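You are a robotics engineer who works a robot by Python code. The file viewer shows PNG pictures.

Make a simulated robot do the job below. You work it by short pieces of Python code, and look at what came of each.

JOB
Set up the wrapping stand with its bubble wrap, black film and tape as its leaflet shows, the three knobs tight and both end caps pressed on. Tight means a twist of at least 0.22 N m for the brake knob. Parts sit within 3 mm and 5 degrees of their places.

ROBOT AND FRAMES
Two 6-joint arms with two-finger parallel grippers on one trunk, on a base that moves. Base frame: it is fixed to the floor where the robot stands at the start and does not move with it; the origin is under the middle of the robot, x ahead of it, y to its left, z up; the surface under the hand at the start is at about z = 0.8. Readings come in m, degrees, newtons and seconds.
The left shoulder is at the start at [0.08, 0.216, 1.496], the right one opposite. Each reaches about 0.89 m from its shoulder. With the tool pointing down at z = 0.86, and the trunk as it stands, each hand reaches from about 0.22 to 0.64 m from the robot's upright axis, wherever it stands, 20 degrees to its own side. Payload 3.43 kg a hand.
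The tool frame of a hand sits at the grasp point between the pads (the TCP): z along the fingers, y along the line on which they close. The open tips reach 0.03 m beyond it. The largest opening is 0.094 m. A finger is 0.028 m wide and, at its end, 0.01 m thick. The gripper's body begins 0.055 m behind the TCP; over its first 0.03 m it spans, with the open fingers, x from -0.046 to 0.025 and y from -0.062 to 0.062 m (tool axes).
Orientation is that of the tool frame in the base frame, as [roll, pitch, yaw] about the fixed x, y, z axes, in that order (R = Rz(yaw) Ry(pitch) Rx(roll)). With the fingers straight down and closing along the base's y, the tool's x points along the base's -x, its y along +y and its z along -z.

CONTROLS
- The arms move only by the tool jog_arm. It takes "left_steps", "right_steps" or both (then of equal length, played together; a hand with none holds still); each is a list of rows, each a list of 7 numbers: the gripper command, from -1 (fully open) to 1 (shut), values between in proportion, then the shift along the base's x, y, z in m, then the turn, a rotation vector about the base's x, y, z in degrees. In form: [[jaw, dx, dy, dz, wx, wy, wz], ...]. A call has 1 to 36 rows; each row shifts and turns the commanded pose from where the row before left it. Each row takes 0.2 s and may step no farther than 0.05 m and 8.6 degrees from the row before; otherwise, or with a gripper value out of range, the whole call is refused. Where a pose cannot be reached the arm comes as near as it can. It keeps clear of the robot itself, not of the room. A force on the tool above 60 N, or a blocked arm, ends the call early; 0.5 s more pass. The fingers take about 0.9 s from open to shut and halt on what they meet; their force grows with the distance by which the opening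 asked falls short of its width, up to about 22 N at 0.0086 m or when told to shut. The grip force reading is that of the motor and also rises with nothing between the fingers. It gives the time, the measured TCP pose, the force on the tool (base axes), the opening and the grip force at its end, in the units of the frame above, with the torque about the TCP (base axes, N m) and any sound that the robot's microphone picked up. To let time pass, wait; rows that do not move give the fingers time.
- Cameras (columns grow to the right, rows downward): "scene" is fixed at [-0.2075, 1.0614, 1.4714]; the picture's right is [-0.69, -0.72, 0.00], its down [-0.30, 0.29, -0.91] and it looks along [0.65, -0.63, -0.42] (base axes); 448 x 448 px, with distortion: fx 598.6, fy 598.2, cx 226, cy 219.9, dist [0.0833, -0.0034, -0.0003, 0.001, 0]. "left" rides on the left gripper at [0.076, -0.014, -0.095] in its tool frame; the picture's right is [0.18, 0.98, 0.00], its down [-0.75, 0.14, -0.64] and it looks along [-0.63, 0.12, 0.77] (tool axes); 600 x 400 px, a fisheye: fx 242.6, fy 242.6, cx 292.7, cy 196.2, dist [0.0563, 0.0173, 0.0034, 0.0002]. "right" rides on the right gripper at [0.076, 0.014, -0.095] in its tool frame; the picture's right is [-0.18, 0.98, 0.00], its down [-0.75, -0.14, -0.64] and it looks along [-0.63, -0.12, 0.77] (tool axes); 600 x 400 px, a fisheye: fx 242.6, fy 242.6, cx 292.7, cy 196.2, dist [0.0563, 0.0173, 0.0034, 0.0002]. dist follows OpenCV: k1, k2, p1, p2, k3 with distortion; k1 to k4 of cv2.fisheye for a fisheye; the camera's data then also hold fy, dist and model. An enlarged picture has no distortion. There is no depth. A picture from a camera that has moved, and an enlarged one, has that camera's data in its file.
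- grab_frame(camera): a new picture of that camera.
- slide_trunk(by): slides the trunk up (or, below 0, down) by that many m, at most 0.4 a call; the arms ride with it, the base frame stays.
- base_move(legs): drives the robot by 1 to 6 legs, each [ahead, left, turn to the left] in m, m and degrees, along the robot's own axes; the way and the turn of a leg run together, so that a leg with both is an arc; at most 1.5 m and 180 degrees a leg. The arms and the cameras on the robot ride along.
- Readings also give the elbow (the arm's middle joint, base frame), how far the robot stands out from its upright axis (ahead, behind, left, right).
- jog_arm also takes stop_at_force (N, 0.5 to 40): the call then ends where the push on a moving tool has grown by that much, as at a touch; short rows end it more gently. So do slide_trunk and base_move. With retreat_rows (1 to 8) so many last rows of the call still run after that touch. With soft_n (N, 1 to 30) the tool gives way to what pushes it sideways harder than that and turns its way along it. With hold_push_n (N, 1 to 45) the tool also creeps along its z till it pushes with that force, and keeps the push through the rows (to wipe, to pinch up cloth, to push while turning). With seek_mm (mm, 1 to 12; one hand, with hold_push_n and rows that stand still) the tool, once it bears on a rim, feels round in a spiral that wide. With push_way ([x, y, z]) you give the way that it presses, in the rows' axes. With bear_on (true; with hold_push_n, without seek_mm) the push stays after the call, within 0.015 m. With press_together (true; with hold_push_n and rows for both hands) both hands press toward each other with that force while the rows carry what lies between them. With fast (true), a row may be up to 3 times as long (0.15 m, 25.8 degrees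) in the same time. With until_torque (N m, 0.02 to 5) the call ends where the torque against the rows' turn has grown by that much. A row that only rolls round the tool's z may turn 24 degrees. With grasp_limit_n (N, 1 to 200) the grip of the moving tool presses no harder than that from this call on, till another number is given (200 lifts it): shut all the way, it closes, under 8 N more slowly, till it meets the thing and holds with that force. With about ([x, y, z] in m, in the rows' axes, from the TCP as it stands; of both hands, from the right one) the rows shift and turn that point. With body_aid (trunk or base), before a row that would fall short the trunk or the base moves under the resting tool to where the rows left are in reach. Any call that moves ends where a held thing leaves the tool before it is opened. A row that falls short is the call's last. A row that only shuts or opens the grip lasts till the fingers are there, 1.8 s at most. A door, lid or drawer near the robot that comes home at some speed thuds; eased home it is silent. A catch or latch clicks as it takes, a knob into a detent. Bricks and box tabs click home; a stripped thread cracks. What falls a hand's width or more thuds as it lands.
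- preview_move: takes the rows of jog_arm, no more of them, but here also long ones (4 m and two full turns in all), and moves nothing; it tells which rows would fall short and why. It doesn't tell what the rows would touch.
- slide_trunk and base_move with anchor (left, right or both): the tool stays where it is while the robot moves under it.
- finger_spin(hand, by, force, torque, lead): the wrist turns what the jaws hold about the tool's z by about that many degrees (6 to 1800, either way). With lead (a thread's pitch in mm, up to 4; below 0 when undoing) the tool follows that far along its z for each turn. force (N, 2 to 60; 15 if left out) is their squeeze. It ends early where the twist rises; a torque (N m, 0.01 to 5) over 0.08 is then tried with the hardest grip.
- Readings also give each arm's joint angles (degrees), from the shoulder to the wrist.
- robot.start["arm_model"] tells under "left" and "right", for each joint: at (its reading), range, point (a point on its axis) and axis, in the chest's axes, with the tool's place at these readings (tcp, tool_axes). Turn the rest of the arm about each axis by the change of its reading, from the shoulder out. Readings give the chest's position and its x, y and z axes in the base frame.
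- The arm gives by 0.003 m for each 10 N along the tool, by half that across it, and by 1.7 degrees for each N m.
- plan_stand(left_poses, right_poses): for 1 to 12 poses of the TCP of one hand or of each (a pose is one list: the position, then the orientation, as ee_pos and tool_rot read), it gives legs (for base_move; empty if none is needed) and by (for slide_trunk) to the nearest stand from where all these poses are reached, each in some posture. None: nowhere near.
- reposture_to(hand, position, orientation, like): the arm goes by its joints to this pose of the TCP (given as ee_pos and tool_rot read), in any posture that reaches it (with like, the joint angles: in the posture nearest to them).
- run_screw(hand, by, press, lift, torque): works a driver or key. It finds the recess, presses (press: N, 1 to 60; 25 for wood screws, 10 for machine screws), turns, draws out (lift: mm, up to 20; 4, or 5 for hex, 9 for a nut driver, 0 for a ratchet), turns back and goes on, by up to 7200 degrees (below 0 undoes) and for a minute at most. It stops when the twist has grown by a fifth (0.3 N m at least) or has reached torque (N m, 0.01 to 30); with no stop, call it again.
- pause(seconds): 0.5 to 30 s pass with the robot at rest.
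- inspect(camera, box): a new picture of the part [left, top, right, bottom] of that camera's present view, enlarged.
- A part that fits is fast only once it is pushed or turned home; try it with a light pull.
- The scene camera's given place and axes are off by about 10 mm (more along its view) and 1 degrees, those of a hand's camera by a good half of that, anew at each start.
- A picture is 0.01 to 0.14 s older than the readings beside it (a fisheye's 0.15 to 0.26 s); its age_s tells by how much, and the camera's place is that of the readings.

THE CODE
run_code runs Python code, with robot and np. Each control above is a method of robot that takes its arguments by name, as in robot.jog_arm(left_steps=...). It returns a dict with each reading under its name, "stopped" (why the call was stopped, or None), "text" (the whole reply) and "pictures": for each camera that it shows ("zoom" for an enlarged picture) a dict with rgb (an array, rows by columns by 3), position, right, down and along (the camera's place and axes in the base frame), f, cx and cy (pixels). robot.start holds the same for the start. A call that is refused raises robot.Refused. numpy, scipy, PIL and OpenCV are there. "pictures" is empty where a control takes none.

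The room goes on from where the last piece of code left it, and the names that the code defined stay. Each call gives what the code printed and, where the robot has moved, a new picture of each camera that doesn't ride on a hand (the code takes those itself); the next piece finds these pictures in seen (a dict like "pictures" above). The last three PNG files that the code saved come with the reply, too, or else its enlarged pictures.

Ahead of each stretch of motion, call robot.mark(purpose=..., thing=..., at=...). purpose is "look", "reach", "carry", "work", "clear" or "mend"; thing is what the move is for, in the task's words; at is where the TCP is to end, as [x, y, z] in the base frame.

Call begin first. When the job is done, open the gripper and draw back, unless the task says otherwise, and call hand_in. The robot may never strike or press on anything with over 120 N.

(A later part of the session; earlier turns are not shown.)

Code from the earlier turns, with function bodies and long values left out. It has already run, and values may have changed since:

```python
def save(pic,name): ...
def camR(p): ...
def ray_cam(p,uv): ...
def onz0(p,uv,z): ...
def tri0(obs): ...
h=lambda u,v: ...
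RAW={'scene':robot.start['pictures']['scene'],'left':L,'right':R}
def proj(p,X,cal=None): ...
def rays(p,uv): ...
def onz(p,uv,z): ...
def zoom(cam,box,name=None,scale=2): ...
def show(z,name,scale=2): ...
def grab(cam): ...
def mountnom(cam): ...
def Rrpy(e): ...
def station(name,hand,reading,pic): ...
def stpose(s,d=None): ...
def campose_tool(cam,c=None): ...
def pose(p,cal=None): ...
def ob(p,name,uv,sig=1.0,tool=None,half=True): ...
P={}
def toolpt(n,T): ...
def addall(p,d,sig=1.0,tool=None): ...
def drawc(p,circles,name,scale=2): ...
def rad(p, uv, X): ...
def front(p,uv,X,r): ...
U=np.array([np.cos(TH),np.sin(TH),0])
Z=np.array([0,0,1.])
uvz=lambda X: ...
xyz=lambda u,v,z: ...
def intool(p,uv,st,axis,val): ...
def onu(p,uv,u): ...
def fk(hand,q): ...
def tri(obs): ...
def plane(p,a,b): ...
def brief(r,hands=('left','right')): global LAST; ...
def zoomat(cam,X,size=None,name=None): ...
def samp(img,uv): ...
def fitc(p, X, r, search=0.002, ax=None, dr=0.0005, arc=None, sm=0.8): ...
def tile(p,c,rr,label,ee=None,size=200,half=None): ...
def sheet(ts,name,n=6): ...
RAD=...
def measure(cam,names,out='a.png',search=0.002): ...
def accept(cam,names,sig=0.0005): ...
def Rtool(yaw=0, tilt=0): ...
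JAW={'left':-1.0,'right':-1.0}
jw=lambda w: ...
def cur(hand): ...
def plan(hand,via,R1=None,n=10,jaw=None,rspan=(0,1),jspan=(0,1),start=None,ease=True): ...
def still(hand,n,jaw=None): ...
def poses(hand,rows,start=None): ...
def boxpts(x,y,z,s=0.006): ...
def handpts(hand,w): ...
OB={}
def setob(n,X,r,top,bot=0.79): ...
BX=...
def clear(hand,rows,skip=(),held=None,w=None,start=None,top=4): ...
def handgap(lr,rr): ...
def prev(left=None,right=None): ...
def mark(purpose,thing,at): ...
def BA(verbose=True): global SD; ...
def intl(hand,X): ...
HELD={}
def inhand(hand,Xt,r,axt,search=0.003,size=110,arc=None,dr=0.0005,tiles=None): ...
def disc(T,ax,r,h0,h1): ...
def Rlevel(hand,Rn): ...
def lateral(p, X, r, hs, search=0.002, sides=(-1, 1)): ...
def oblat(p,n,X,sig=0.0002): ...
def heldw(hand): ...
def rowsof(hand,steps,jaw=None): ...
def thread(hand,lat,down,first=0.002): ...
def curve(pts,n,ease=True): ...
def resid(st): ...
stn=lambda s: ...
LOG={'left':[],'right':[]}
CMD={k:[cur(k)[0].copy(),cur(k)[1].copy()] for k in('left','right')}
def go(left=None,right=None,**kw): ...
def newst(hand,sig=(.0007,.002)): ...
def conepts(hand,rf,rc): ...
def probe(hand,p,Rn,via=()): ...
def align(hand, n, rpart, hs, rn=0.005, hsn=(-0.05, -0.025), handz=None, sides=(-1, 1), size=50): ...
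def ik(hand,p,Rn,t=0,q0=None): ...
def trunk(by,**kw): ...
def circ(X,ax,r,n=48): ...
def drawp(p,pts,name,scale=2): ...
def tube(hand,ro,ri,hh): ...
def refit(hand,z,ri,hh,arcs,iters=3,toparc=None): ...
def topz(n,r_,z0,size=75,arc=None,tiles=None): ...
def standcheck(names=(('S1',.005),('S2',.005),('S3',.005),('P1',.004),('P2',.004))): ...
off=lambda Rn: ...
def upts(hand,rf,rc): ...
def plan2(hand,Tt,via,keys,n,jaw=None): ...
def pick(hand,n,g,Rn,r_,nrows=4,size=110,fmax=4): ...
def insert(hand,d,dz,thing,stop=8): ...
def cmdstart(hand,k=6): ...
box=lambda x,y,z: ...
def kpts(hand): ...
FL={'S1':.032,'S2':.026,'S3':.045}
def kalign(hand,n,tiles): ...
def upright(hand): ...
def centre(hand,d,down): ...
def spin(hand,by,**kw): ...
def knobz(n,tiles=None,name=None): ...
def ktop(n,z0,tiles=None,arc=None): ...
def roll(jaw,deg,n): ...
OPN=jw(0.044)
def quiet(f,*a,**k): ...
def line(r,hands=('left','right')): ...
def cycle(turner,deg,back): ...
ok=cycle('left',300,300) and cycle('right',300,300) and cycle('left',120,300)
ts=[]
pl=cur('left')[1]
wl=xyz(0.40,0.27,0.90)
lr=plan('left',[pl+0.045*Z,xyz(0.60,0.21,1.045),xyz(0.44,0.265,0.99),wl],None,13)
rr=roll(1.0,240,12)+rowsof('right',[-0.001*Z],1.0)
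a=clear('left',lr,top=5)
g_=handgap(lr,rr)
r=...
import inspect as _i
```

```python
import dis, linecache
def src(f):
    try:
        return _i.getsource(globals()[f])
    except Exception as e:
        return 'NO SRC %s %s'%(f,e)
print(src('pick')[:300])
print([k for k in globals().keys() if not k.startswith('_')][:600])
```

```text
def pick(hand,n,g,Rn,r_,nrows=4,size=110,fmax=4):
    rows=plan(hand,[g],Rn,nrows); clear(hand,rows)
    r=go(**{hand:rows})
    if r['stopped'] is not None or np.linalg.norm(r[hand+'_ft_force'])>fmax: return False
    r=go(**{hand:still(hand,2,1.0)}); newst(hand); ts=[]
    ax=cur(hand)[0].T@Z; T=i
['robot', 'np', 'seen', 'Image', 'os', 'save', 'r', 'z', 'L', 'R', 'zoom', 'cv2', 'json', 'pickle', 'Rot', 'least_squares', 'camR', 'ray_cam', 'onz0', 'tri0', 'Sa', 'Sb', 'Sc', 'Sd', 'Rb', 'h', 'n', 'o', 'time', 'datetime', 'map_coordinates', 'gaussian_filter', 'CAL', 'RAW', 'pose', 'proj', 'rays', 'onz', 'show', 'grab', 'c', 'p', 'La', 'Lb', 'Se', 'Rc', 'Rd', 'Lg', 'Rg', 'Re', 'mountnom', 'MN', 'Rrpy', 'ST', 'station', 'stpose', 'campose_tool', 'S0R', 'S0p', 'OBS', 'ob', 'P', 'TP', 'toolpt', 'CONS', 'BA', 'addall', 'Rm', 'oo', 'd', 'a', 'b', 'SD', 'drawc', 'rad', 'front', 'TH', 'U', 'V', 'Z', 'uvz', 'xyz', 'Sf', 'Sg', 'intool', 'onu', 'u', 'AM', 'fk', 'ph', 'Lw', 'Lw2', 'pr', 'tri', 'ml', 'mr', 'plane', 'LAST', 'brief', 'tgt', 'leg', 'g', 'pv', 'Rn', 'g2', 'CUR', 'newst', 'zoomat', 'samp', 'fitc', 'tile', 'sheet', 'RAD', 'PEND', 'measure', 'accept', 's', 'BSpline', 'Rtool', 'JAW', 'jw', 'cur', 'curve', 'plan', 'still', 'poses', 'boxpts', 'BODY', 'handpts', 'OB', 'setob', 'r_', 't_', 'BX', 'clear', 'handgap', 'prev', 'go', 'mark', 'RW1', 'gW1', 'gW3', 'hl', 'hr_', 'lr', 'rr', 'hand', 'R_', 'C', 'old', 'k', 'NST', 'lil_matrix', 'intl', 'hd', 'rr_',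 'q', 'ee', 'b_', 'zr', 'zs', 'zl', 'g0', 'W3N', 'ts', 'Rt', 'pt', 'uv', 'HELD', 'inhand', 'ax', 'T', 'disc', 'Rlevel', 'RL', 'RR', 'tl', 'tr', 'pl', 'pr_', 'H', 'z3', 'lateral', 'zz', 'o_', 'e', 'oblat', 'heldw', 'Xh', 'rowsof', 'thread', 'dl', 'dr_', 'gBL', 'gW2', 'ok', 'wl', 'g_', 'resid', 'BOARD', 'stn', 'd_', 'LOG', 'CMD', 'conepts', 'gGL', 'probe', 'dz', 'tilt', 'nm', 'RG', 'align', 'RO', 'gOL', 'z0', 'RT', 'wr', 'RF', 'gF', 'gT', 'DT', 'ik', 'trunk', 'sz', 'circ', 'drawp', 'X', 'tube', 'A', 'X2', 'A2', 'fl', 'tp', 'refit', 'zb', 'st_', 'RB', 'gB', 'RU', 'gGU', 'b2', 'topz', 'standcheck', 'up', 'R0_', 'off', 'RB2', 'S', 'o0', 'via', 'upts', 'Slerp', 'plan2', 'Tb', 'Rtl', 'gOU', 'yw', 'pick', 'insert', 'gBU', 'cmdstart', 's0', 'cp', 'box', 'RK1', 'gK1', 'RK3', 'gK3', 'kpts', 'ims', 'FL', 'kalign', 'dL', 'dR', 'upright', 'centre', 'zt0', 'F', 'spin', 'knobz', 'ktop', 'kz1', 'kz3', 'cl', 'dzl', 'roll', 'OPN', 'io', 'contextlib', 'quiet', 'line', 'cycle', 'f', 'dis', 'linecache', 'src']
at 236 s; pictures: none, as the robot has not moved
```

```python
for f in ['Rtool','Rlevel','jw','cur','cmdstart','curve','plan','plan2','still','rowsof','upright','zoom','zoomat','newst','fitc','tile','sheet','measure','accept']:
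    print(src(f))
print(FL, OPN, JAW)
z=zoom('scene',[0,0,448,448],'a.png',2)
```

```text
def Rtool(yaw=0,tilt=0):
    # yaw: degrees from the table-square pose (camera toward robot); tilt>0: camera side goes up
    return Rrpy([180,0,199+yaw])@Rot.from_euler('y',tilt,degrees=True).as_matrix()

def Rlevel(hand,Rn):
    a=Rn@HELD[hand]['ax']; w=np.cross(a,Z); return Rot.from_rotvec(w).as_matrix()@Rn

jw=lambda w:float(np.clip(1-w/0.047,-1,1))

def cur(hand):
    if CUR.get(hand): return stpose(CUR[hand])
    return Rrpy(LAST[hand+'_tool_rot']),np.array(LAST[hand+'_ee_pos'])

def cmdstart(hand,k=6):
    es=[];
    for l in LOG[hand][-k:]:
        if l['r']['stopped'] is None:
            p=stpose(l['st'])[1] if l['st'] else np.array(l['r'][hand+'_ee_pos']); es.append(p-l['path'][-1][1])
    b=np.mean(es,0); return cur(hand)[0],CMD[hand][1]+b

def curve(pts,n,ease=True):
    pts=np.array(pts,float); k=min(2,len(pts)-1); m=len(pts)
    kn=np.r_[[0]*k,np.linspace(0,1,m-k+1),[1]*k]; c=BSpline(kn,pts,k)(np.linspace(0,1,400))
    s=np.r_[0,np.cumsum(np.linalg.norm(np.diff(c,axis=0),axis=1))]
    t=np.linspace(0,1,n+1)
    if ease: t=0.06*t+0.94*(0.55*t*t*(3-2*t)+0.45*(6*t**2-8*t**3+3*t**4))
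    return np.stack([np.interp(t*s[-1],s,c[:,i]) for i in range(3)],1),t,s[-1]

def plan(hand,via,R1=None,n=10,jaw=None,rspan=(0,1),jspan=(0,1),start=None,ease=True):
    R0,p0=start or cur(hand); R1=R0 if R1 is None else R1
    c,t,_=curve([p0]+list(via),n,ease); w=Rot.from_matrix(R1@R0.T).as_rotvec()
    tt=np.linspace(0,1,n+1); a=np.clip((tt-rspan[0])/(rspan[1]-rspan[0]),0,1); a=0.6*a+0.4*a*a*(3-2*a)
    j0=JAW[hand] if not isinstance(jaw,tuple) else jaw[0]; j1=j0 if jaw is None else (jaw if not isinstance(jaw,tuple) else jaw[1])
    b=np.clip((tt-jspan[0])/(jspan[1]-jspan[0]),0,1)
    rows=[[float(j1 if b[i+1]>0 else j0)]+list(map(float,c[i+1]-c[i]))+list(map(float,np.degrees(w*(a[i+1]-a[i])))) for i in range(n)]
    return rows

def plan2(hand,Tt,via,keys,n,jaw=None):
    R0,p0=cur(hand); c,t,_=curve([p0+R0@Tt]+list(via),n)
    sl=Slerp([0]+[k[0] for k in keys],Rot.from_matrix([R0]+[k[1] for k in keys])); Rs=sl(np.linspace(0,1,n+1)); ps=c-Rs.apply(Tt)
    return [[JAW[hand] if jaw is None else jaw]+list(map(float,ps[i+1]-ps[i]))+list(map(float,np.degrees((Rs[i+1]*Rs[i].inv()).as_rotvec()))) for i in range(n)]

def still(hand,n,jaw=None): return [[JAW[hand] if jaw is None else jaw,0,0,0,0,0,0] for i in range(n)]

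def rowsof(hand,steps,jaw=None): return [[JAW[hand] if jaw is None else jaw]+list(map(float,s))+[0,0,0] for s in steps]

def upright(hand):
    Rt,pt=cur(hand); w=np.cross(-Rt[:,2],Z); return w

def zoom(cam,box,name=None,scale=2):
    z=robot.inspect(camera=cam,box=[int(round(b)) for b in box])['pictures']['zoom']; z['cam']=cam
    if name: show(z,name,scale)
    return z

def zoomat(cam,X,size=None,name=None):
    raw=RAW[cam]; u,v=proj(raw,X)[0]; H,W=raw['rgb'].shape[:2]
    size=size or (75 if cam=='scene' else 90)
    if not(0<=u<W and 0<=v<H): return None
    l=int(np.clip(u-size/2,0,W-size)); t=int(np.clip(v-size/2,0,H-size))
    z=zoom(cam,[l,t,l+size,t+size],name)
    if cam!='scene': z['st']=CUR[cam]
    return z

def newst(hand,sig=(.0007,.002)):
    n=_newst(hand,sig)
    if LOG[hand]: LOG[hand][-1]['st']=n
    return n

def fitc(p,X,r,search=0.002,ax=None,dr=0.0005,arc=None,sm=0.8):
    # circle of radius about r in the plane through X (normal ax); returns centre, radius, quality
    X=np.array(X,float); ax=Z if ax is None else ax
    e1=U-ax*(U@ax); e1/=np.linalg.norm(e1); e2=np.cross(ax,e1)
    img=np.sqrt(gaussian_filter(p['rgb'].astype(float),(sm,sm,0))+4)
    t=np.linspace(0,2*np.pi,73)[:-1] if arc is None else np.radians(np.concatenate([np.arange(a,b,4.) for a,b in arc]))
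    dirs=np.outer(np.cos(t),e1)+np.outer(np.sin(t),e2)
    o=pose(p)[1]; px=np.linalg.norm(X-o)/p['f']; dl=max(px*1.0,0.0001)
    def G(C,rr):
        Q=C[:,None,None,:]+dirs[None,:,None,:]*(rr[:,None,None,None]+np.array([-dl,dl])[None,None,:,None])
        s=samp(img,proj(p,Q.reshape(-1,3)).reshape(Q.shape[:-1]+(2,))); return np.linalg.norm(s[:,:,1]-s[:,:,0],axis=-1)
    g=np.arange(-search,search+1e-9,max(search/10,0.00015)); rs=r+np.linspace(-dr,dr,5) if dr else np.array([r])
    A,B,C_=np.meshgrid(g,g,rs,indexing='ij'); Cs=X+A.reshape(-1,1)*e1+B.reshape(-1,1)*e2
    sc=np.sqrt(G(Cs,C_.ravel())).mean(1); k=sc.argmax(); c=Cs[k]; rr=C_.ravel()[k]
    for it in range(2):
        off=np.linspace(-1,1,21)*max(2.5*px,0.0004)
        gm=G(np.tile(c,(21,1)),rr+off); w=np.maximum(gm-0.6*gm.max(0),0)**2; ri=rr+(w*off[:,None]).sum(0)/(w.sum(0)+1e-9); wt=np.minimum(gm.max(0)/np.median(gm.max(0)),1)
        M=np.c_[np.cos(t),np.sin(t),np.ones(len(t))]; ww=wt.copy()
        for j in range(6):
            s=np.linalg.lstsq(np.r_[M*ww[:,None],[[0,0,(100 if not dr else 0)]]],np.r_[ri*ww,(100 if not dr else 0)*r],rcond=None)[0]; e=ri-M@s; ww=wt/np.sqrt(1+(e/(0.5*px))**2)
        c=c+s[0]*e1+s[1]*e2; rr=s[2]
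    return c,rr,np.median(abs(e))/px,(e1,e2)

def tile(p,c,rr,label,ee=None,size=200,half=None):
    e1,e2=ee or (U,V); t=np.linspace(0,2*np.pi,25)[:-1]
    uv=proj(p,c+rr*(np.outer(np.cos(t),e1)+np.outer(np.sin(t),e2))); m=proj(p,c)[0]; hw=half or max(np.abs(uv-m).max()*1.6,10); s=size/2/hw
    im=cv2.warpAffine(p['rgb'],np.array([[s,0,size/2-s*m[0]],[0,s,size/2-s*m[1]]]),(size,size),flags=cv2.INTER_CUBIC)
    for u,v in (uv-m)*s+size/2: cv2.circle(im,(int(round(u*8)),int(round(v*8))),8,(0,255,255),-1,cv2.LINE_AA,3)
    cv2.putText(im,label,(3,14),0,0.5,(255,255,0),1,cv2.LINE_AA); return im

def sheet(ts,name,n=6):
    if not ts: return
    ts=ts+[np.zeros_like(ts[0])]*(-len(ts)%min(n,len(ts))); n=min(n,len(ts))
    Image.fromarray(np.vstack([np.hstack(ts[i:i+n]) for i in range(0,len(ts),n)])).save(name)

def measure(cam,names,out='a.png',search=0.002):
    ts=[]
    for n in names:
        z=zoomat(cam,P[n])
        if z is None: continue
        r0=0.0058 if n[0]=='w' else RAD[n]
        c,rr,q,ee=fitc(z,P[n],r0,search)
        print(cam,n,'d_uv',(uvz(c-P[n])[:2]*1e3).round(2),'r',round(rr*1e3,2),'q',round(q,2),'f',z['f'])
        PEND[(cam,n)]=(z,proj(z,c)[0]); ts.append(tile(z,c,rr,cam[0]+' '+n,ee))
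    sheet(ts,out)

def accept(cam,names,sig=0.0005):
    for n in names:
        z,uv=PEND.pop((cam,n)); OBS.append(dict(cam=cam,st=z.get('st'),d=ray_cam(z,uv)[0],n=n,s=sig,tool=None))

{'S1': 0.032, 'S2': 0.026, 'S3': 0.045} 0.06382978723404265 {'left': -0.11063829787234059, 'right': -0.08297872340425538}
at 236 s; pictures: a.png
```

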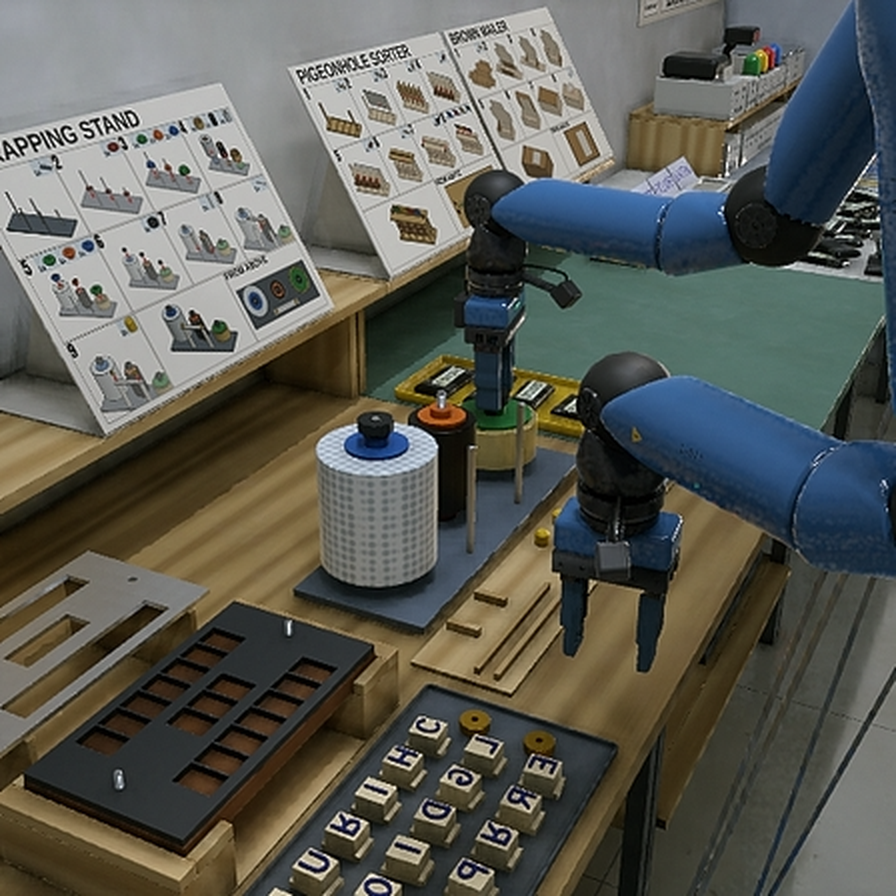

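```python
setob('K3',P['S3'],.0185,.909)
RK2=Rtool(100); gK2=P['k2']+Z*(0.03-0.0085)
hov=gK2+Z*0.030
R0,p0=cur('right'); print(uvz(p0))
via=[p0+Z*0.05, xyz(0.675,-0.105,1.0), xyz(0.56,-0.03,1.0), hov+Z*0.06, hov]
rr=plan('right',via,RK2,16,jaw=jw(0.052),rspan=(0.15,0.85))
clear('right',rr,top=8); prev(right=rr)
print(ik('right',gK2,RK2))
print(ik('right',P['S2']+Z*(0.0173+0.005+0.0215),RK2))
for nm,p_ in (('r1',P['r1']+Z*0.008),('r2',P['r2']+Z*0.008),('bar',(P['b1']+P['b2'])/2+Z*0.025)):
    for yw in (0,45,90):
        print(nm,yw,ik('right',p_,Rtool(yw)),probe('right',p_,Rtool(yw)))
```

```text
[ 0.6917 -0.1164  0.9305]
 clear right [('K3', 6.8, 0), ('H3', 16.7, 0), ('U3', 20.4, 0), ('S3', 20.6, 0), ('k2', 22.7, 15), ('T', 25.4, 0), ('c1', 25.4, 15), ('P2', 28.0, 7)] max step 0.033 9.5
 preview: every row is in reach
(array([-10.9,  -8.9,   0. ,  88.5,  -0. , -79.5, -89. ]), np.float64(0.0), array([ 0.2152, -0.0555,  1.1428]), array([0.5151, 0.0027, 1.0488]))
(array([  -8.9,   17.5,    0. ,   85.9,   -0. , -103.4,  -90.9]), np.float64(0.0), array([ 0.3768, -0.0291,  1.172 ]), array([0.6903, 0.0208, 1.2094]))
r1 0 (array([ 18.8,  -5.9,   0. ,  99.9,  -0. , -94.1, -18.7]), np.float64(0.0), array([ 0.2345, -0.0518,  1.1423]), array([ 0.5369, -0.1543,  1.128 ])) every row is in reach
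r1 45 (array([ 18.9,  -5.9,   0. ,  99.9,  -0. , -94.1, -63.7]), np.float64(0.0), array([ 0.2345, -0.0517,  1.1423]), array([ 0.5369, -0.1543,  1.128 ])) every row is in reach
r1 90 (array([  18.9,   -5.9,    0. ,   99.9,   -0. ,  -94.1, -108.7]), np.float64(0.0), array([ 0.2345, -0.0517,  1.1423]), array([ 0.5369, -0.1543,  1.128 ])) every row is in reach
r2 0 (array([ 27.3,  -2.6,   0. ,  96.5,   0. , -94. , -27.2]), np.float64(0.0), array([ 0.253 , -0.0612,  1.1429]), array([ 0.5371, -0.2071,  1.128 ])) every row is in reach
r2 45 (array([ 27.3,  -2.6,   0. ,  96.5,   0. , -94. , -72.2]), np.float64(0.0), array([ 0.253 , -0.0612,  1.1429]), array([ 0.5371, -0.2071,  1.128 ])) every row is in reach
r2 90 (array([  27.3,   -2.6,    0. ,   96.5,    0. ,  -94. , -117.2]), np.float64(0.0), array([ 0.253 , -0.0612,  1.1429]), array([ 0.5371, -0.2071,  1.128 ])) every row is in reach
bar 0 (array([ 19.4,  -9.3,   0. ,  87.3,  -0. , -78. , -19.2]), np.float64(0.0), array([ 0.2141, -0.0446,  1.1429]), array([ 0.5001, -0.1445,  1.0409])) every row is in reach
bar 45 (array([ 19.4,  -9.3,   0. ,  87.3,  -0. , -78. , -64.2]), np.float64(0.0), array([ 0.2141, -0.0446,  1.1429]), array([ 0.5001, -0.1445,  1.0409])) every row is in reach
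bar 90 (array([  19.4,   -9.3,    0. ,   87.3,   -0. ,  -78. , -109.2]), np.float64(0.0), array([ 0.2141, -0.0446,  1.1429]), array([ 0.5001, -0.1446,  1.0409])) every row is in reach
at 236 s; pictures: scene
```

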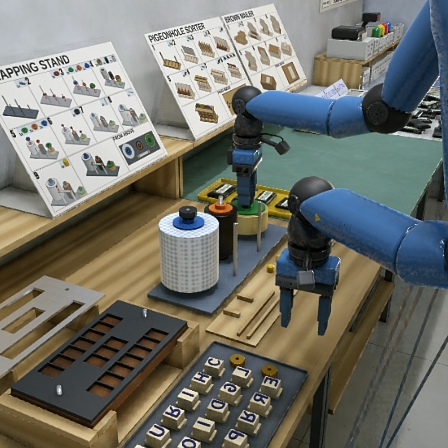

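```python
RK2=Rtool(105)
rr=plan('right',via,RK2,18,jaw=jw(0.052),rspan=(0.12,0.92))
clear('right',rr,top=5)
mark('reach','knob for the black film',gK2)
r=go(right=rr+still('right',1,jw(0.052)))
newst('right')
measure('right',['k2','c1','c2','r1','r2','b1','b2'],'a.png')
show(RAW['right'],'b.png',2)
```

```text
clear right [('K3', 6.8, 1), ('H3', 16.4, 0), ('U3', 20.0, 0), ('S3', 20.6, 0), ('k2', 22.7, 17)] max step 0.029 7.9
  read-cmd right [-1.4 -0.6  0.5]
t 239.9 stopped: None
  right uvz [0.5139 0.0021 0.8743] rot [-180.0, 0.1, -55.9] F [0.0, 0.1, 0.7] T [0.02, -0.01, 0.0] w 0.0509 gf 0.0 q [-10.8, -10.3, 0.0, 95.3, 0.1, -85.1, -94.1]
  chest [0.0925, 0.205, 1.5064] [0.0914, 0.2075, 19.3] | ["right joints allow a turn about the tool's z of: [260.0, -70.0]"]
right k2 d_uv [-0.82 -0.09] r 5.35 q 0.07 f 1511.2
right c1 d_uv [ 1.31 -1.71] r 5.01 q 1.5 f 1397.4
right c2 d_uv [-0.69  0.36] r 4.63 q 0.3 f 1188.7
right b1 d_uv [-0.94  0.15] r 5.08 q 0.11 f 1094.5
at 240 s; pictures: scene, a.png, b.png
```

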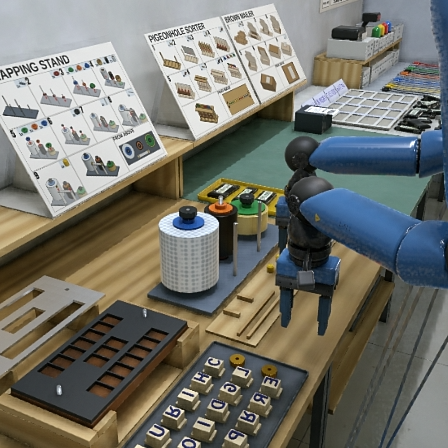

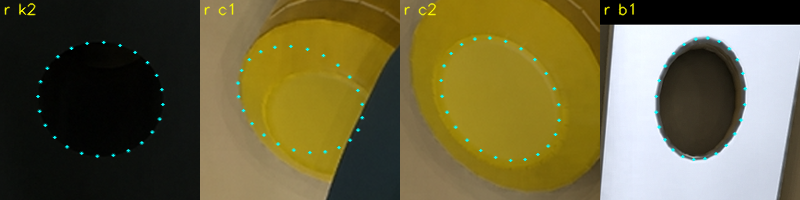

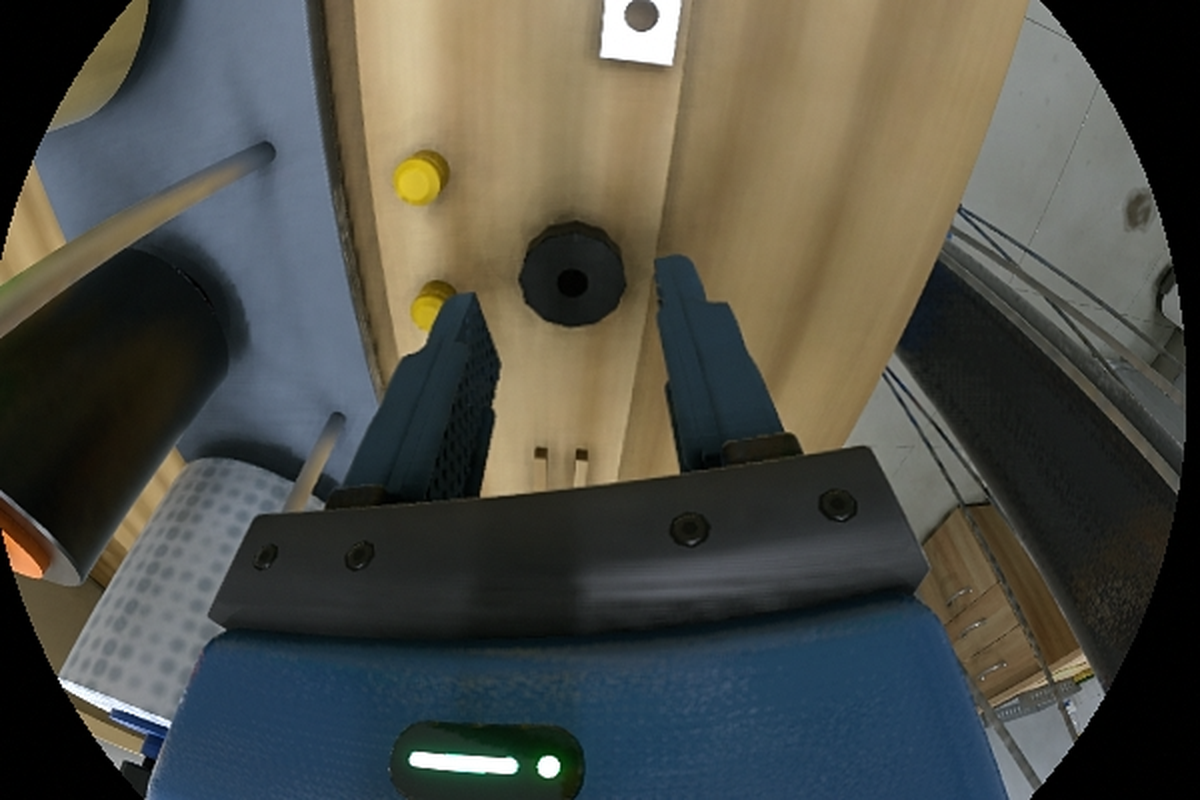

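```python
accept('right',['k2','c2','b1']); BA(False)
print(uvz(P['k2']),uvz(cur('right')[1]))
gK2=P['k2']*[1,1,0]+Z*(0.8223+0.03-0.0085)
ok=pick('right','k2',gK2,RK2,0.0053); print(ok,HELD['right'])
```

```text
[0.5152 0.0026 0.8223] [0.5148 0.0021 0.8737]
 clear right [('k2', 7.4, 2), ('board', 8.8, 3), ('c1', 10.7, 3), ('table', 13.8, 3)] max step 0.011 0.1
  read-cmd right [-0.4 -1.5  1.1]
t 241.2 stopped: None
  right uvz [0.5151 0.0018 0.845 ] rot [-180.0, 0.1, -56.0] F [-0.1, 0.2, 0.0] T [-0.01, -0.02, 0.01] w 0.0509 gf 0.1 q [-10.7, -9.0, 0.0, 88.6, 0.1, -79.6, -94.2]
  chest [0.0924, 0.205, 1.5064] [0.0914, 0.2075, 19.3] | ["right joints allow a turn about the tool's z of: [260.0, -70.0]"]
  read-cmd right [-0.2 -1.3  1.2]
t 242.3 stopped: None
  right uvz [0.5154 0.002  0.8451] rot [-180.0, -0.2, -56.0] F [-0.3, 0.2, -0.4] T [-0.01, 0.02, -0.01] w 0.0333 gf 22.7 q [-11.0, -9.0, 0.0, 88.6, -0.2, -79.6, -93.8]
  chest [0.0925, 0.205, 1.5063] [0.0914, 0.2075, 19.3] | ["right joints allow a turn about the tool's z of: [260.0, -70.0]"]
 inhand right [-1.13 -0.1  21.62] r 5.39 q 0.11
 moved by [0.3039 0.6283 0.    ]
True {'T': array([-0.0011, -0.0001,  0.0216]), 'ax': array([ 0.0031, -0.0004, -1.    ])}
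at 242 s; pictures: scene, a.png
```

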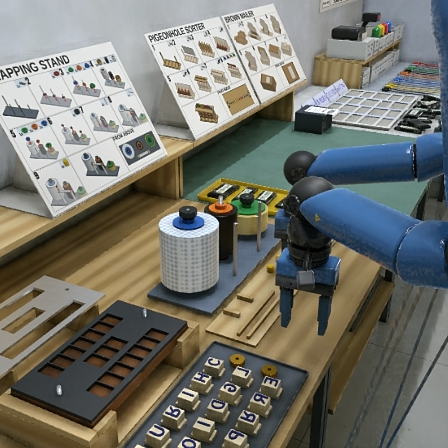

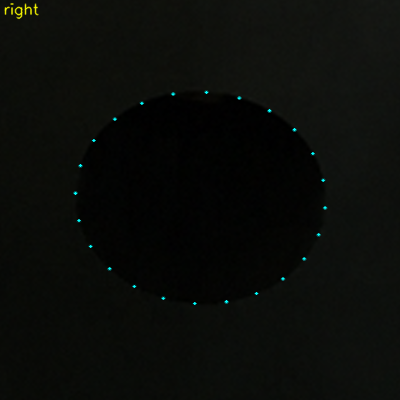

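```python
OB.pop('k2',None)
Rk=Rlevel('right',RK2); T=HELD['right']['T']
top=P['S2']+Z*(0.005+0.0173); tgt_=top-Rk@T
R0,p0=cur('right')
via=[p0+Z*0.07, xyz(0.56,0.008,1.02), tgt_+Z*0.035-0.03*U, tgt_+Z*0.012, tgt_]
rr=plan('right',via,Rk,14)
clear('right',rr,held=kpts('right'),w=0.034,top=6)
if prev(right=rr):
    mark('carry','knob for the black film',tgt_)
    r=go(right=rr+still('right',2)); newst('right'); ts=[]
    HELD['right']['T']=inhand('right',HELD['right']['T'],0.0053,HELD['right']['ax'],0.002,tiles=ts)
    dK=kalign('right','S2',ts); sheet(ts,'a.png'); zoomat('scene',P['S2']+0.005*Z,60,'b.png')
```

```text
clear right [('board', 2.5, 0), ('S2', 5.1, 13), ('table', 7.5, 0), ('c1', 19.3, 0), ('H2', 21.6, 13), ('c2', 25.3, 0)] max step 0.035 0.0
 preview: every row is in reach
  read-cmd right [-2.7  1.5  0.1]
t 245.6 stopped: None
  right uvz [0.6879 0.0224 1.0046] rot [-180.0, -0.2, -56.0] F [1.0, -0.3, -0.4] T [0.01, 0.03, -0.04] w 0.0333 gf 21.7 q [-9.3, 17.1, 0.0, 86.5, -0.2, -103.5, -95.6]
  chest [0.0925, 0.2051, 1.5064] [0.0913, 0.2075, 19.3] | ["right joints allow a turn about the tool's z of: [260.0, -70.0]"]
 inhand right [-1.14 -0.08 21.62] r 5.38 q 0.07
 scene: hole off [ 1.14 -2.46  0.  ] q 0.23 spindle 0.02 4.93 lateral -1.2
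 hand: flange off [-0.75  0.52] r 25.96 q 0.11
 model [  2.45  -2.33 -21.85] hand [ 1.7  -1.81] fused [ 2.17 -1.91]
at 246 s; pictures: scene, a.png, b.png
```

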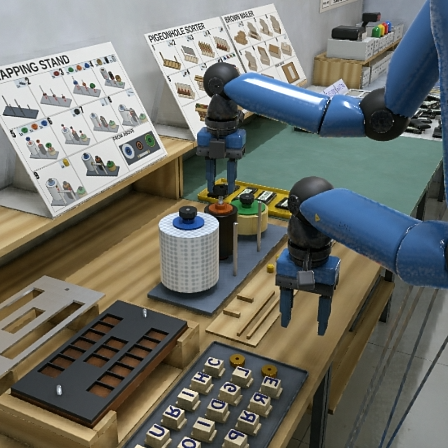

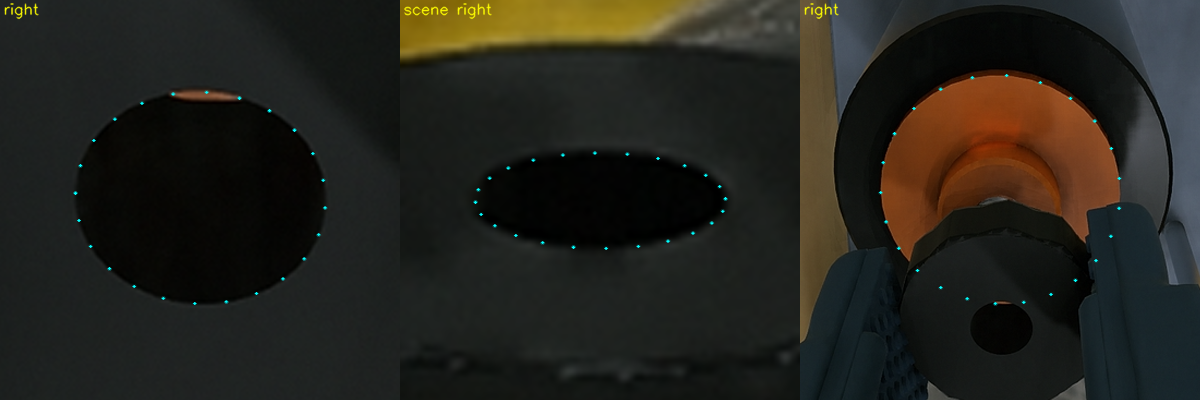

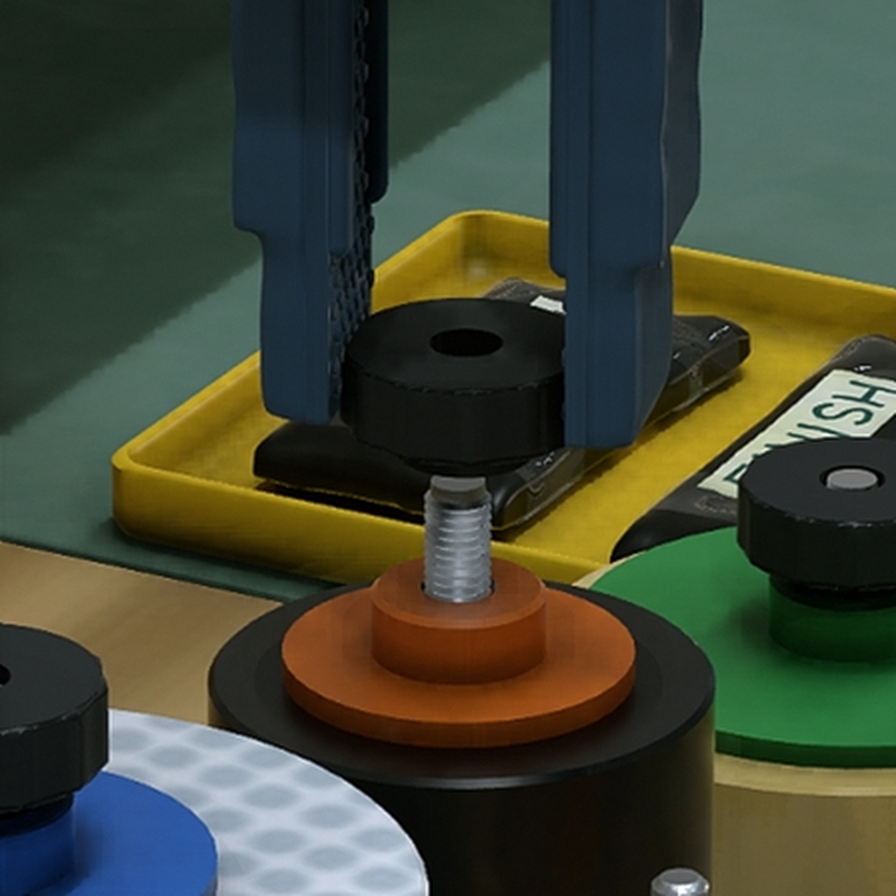

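```python
dK=xyz(0.0020,-0.00165,0)
rows=centre('right',dK,0.003)+rowsof('right',[-.002*Z]+[-.003*Z]*3+[-.0015*Z]*3)
mark('work','knob for the black film',cur('right')[1]+dK-0.0165*Z)
r=go(right=rows,stop_at_force=4); newst('right'); ts=[]
kz2=ktop('S2',P['S2'][2]+0.006,ts); ktop('S1',P['S1'][2],ts); ktop('S3',P['S3'][2],ts); sheet(ts,'a.png'); zoomat('scene',P['S2']+0.0*Z,60,'b.png')
```

```text
read-cmd right [0. 0. 0.]
t 247.2 stopped: stopped in row 5 (right hand): the force on the tool changed by as much as was asked; the commanded pose now lies on the row's line, as far along as the tool got
  right uvz [0.691  0.0196 0.9981] rot [-180.0, -0.1, -56.0] F [-1.8, 0.0, 0.4] T [0.0, 0.04, -0.02] w 0.0333 gf 22.3 q [-8.9, 17.5, 0.0, 84.9, -0.1, -102.3, -96.0]
  chest [0.0925, 0.2051, 1.5063] [0.0914, 0.2075, 19.3] | ["right joints allow a turn about the tool's z of: [260.0, -70.0]", "stopped in row 5 (right hand): the force on the tool changed by as much as was asked; the commanded pose now lies on the row's line, as far along as the tool got"]
 knob S2 top z 0.96777 over tip mm 7.17 lateral -4.61 q 0.96
 knob S1 top z 0.98556 over tip mm -0.01 lateral -0.06 q 0.73
 knob S3 top z 0.90896 over tip mm 0.39 lateral 0.08 q 1.23
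at 247 s; pictures: scene, a.png, b.png
```

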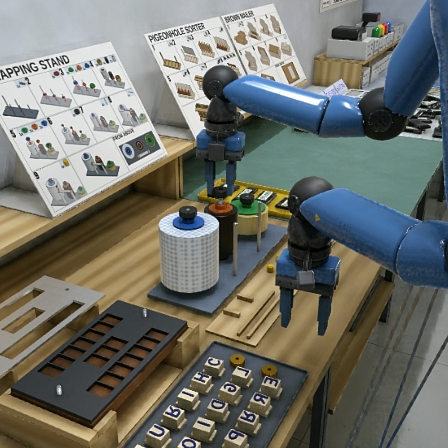

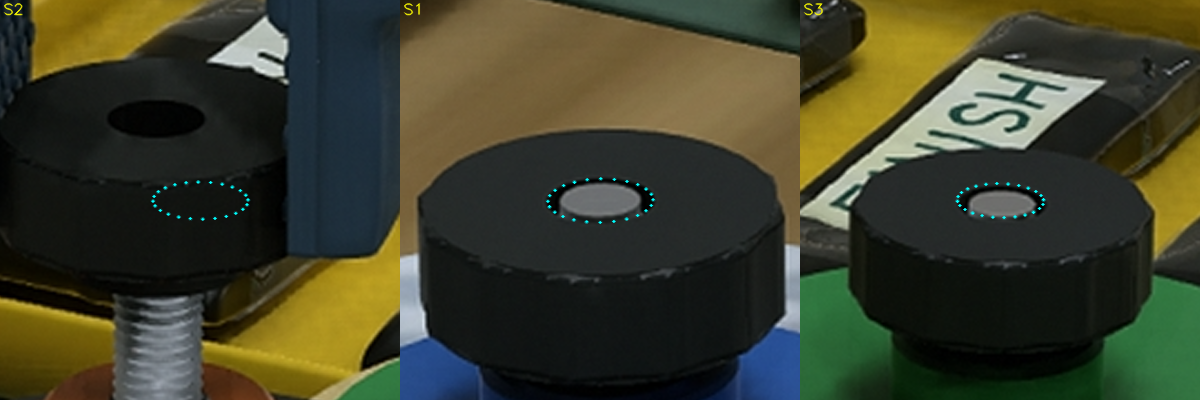

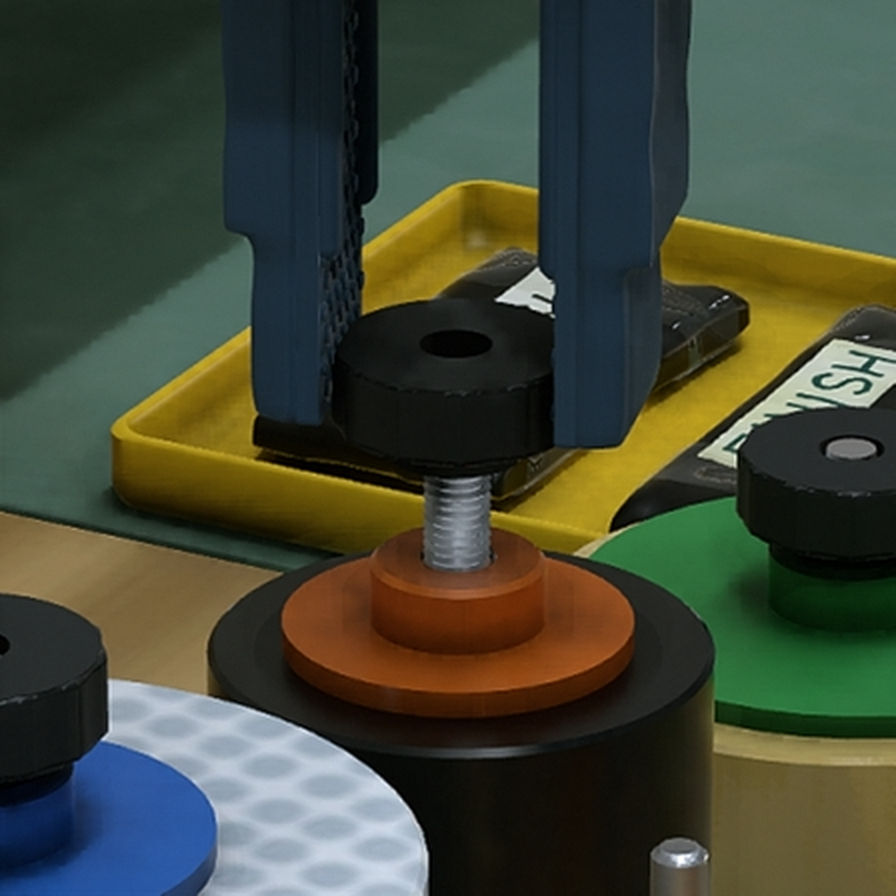

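```python
ts=[]; kz2=ktop('S2',P['S2'][2]+0.016,ts)
HELD['right']['T']=inhand('right',HELD['right']['T'],0.0053,HELD['right']['ax'],0.002,tiles=ts)
dK=kalign('right','S2',ts); sheet(ts,'a.png')
print(uvz(np.array(r['right_ft_force'])), r['right_ft_torque'])
```

```text
knob S2 top z 0.97741 over tip mm 16.81 lateral 0.27 q 0.26
 inhand right [-1.15 -0.08 21.62] r 5.38 q 0.06
 scene: hole off [ 1.47 -2.7   0.  ] q 0.16 spindle 0.02 4.91 lateral 0.35
 hand: flange off [-0.84  0.64] r 25.91 q 0.11
 model [ -0.25  -0.09 -15.47] hand [-1.08  0.55] fused [-0.66  0.31]
[-1.7019  0.586   0.4   ] [0.0, 0.04, -0.02]
at 247 s; pictures: a.png
```

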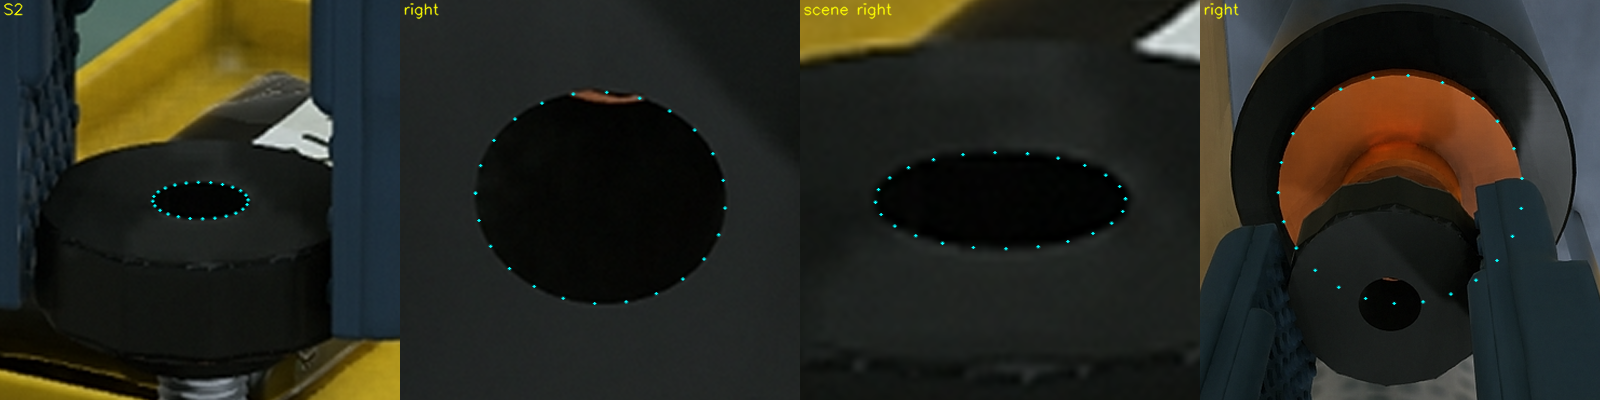

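```python
dK=xyz(-0.00065,0.0003,0)
rows=rowsof('right',[dK,-.001*Z,-.002*Z,-.0025*Z,-.0025*Z,-.0015*Z,-.0015*Z,-.001*Z])
r=go(right=rows,stop_at_force=4); newst('right'); ts=[]
zexp=heldw('right')[2]+0.0012
kz2=ktop('S2',zexp,ts); sheet(ts,'a.png'); print(uvz(np.array(r['right_ft_force'])))
```

```text
read-cmd right [0. 0. 0.]
t 249.3 stopped: stopped in row 8 (right hand): the force on the tool changed by as much as was asked; the commanded pose now lies on the row's line, as far along as the tool got
  right uvz [0.6906 0.0207 0.9882] rot [180.0, 0.1, -56.0] F [-1.8, 2.8, 1.7] T [0.04, 0.03, -0.01] w 0.0333 gf 21.9 q [-8.8, 17.3, 0.0, 83.3, 0.0, -100.5, -96.1]
  chest [0.0921, 0.2054, 1.5066] [0.0914, 0.2075, 19.3] | ["right joints allow a turn about the tool's z of: [260.0, -70.0]", "stopped in row 8 (right hand): the force on the tool changed by as much as was asked; the commanded pose now lies on the row's line, as far along as the tool got"]
 knob S2 top z 0.96669 over tip mm 6.09 lateral -0.04 q 0.2
[-0.7903  3.2335  1.7   ]
at 249 s; pictures: scene, a.png
```

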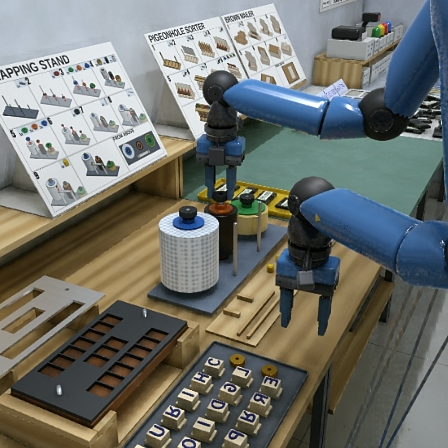

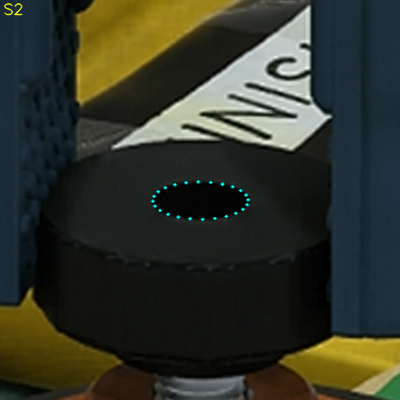

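```python
Rt,pt=cur('right'); off=(Rt@HELD['right']['T'])*[1,1,0]
mark('work','knob for the black film',pt-0.006*Z)
rows=rowsof('right',[xyz(-0.0001,0.0005,0)],1.0)+roll(1.0,255,12)+rowsof('right',[-0.00106*Z],1.0)
try:
    p_before=CMD['right'][1].copy()
    r=quiet(go,right=rows,until_torque=0.15,about=[float(a) for a in off]); line(r,['right'])
    print(r['text'][:900])
    newst('right'); ts=[]; ktop('S2',P['S2'][2]+0.005,ts); sheet(ts,'a.png')
except robot.Refused as e: print('refused',e)
```

```text
252.2 None ('right', 'z', 0.9872, 'F', [-1.1, 2.2, -1.0], 'Tz', 0.05, 'w', 0.0333, 'q7', 159.0) []
time_s: 252.2
left_ee_pos: [0.2906, 0.3851, 0.9015]
left_tool_rot: [-179.6, -0.4, 114.9]
left_ft_force: [0.4, 0.6, 0.7]
left_ft_torque: [-0.02, -0.01, 0.01]
left_grip_width: 0.0522
left_finger_force: 0.1
left_joint angles: [-33.5, -24.0, 0.0, 110.9, -0.1, -87.4, -50.7]
left_elbow: [-0.0139, 0.4623, 1.1599]
right_ee_pos: [0.6468, 0.2461, 0.9872]
right_tool_rot: [-180.0, -0.1, 49.0]
right_ft_force: [-1.1, 2.2, -1.0]
right_ft_torque: [-0.02, -0.03, 0.05]
right_grip_width: 0.0333
right_finger_force: 21.9
right_joint angles: [-8.9, 17.3, 0.0, 83.1, 0.1, -100.3, 159.0]
right_elbow: [0.3634, 0.0952, 1.1694]
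right joints allow a turn about the tool's z of: [10.0, -330.0]
trunk travel left (down, up): [-0.838, 0.002]
robot x, y, heading: [0.0913, 0.2074, 19.3]
stands out: [0.636, 0.392, 0.378, 0.335]
chest position: [0.0925, 0.2054, 1.5065]
chest axes: [[0.9448, 0.3277, -0.0001], [-0.3277, 0.9448
 knob S2 top z 0.9674 over tip mm 6.8 lateral -0.44 q 0.92
at 252 s; pictures: scene, a.png
```

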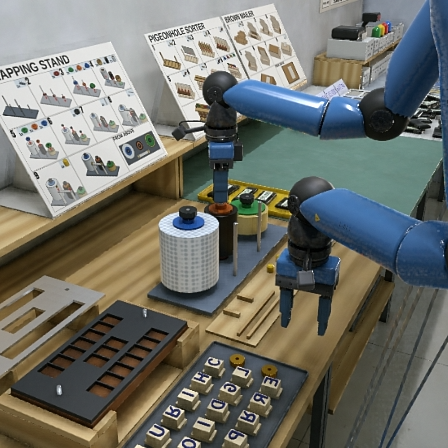

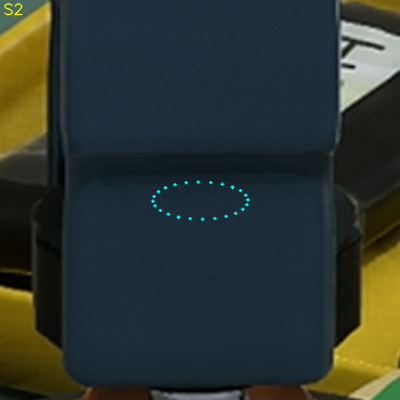

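```python
Rt,pt=cur('right'); off2=(Rt@HELD['right']['T'])*[1,1,0]
CMD['right'][1]=CMD['right'][1]+off-off2; LOG['right'].clear()
def stroke(deg,back,shift=None,look=None):
    h='right'
    r=quiet(go,right=still(h,1,OPN))
    if r['right_grip_width']<0.041: line(r,[h]); print('not open'); return False
    n=int(np.ceil(back/24+0.8))
    rows=(rowsof(h,[shift],OPN) if shift is not None else [])+roll(OPN,-back,n)
    r=quiet(go,right=rows,until_torque=0.15); line(r,[h])
    if r['stopped']: return False
    if look is not None: ktop('S2',P['S2'][2]+look)
    r=quiet(go,right=still(h,1,1.0)); line(r,[h])
    if not(0.032<r['right_grip_width']<0.038) or np.linalg.norm(r['right_ft_force'])>9: print('grip not as expected'); return False
    n=int(np.ceil(deg/24+0.8))
    r=quiet(go,right=roll(1.0,deg,n)+rowsof(h,[-deg/360*0.0015*Z],1.0),until_torque=0.15); line(r,[h])
    return r['stopped'] is None and np.linalg.norm(r['right_ft_force'])<10
ok=stroke(300,297,shift=off2+np.array([-0.00015,0.0003,0]),look=0.005); print(ok)
```

```text
256.4 None ('right', 'z', 0.9873, 'F', [-1.0, -0.3, 0.3], 'Tz', 0.01, 'w', 0.0441, 'q7', -138.3) []
 knob S2 top z 0.96564 over tip mm 5.05 lateral -0.02 q 0.16
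257.5 None ('right', 'z', 0.9872, 'F', [0.4, -0.5, 1.1], 'Tz', 0.03, 'w', 0.0332, 'q7', -138.3) []
260.7 None ('right', 'z', 0.9856, 'F', [0.3, 4.0, 0.0], 'Tz', 0.05, 'w', 0.0332, 'q7', 162.1) []
True
at 261 s; pictures: scene, 756_zoom.png
```

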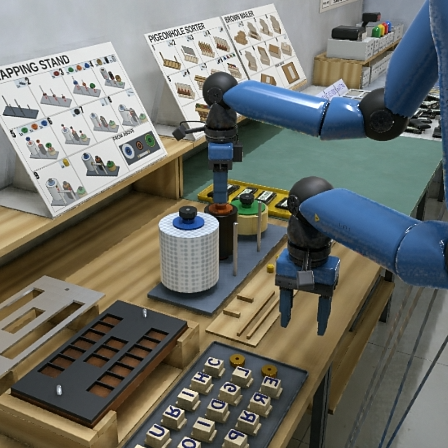

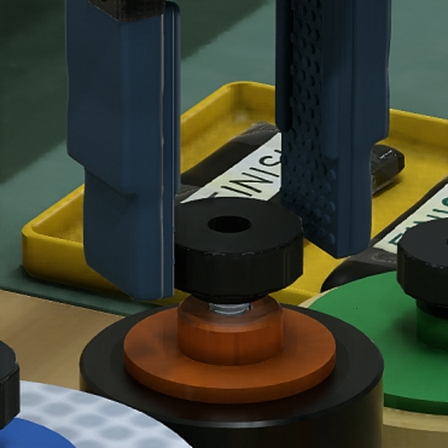

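```python
ok=stroke(300,300,shift=np.array([0,0.00025,0]),look=0.0038)
if ok: ok=stroke(300,300,look=0.0025)
if ok: ok=stroke(220,300,look=0.0013)
print(ok)
```

```text
265.0 None ('right', 'z', 0.9861, 'F', [0.9, -0.2, 0.1], 'Tz', 0.02, 'w', 0.0443, 'q7', -138.1) []
 knob S2 top z 0.9644 over tip mm 3.8 lateral -0.04 q 0.25
265.9 None ('right', 'z', 0.9864, 'F', [0.1, 2.1, 1.1], 'Tz', -0.01, 'w', 0.0331, 'q7', -138.3) []
269.1 None ('right', 'z', 0.9845, 'F', [0.7, -0.6, 0.1], 'Tz', 0.01, 'w', 0.0331, 'q7', 162.1) []
273.1 None ('right', 'z', 0.9845, 'F', [-0.6, -0.7, -0.9], 'Tz', 0.0, 'w', 0.044, 'q7', -138.2) []
 knob S2 top z 0.96313 over tip mm 2.54 lateral -0.03 q 0.31
274.2 None ('right', 'z', 0.9848, 'F', [-0.9, -0.1, 0.9], 'Tz', -0.01, 'w', 0.0333, 'q7', -138.3) []
277.4 None ('right', 'z', 0.9832, 'F', [1.5, 2.0, 0.7], 'Tz', -0.05, 'w', 0.0333, 'q7', 162.0) []
281.4 None ('right', 'z', 0.984, 'F', [-0.1, -0.4, -0.8], 'Tz', -0.01, 'w', 0.0441, 'q7', -138.1) []
 knob S2 top z 0.96184 over tip mm 1.25 lateral -0.01 q 0.45
282.4 None ('right', 'z', 0.9841, 'F', [1.2, -2.9, 0.4], 'Tz', 0.04, 'w', 0.0331, 'q7', -138.1) []
284.8 None ('right', 'z', 0.982, 'F', [-3.3, 0.7, 0.4], 'Tz', 0.03, 'w', 0.0333, 'q7', 81.9) []
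True
at 285 s; pictures: scene, 762_zoom.png, 767_zoom.png, 772_zoom.png
```

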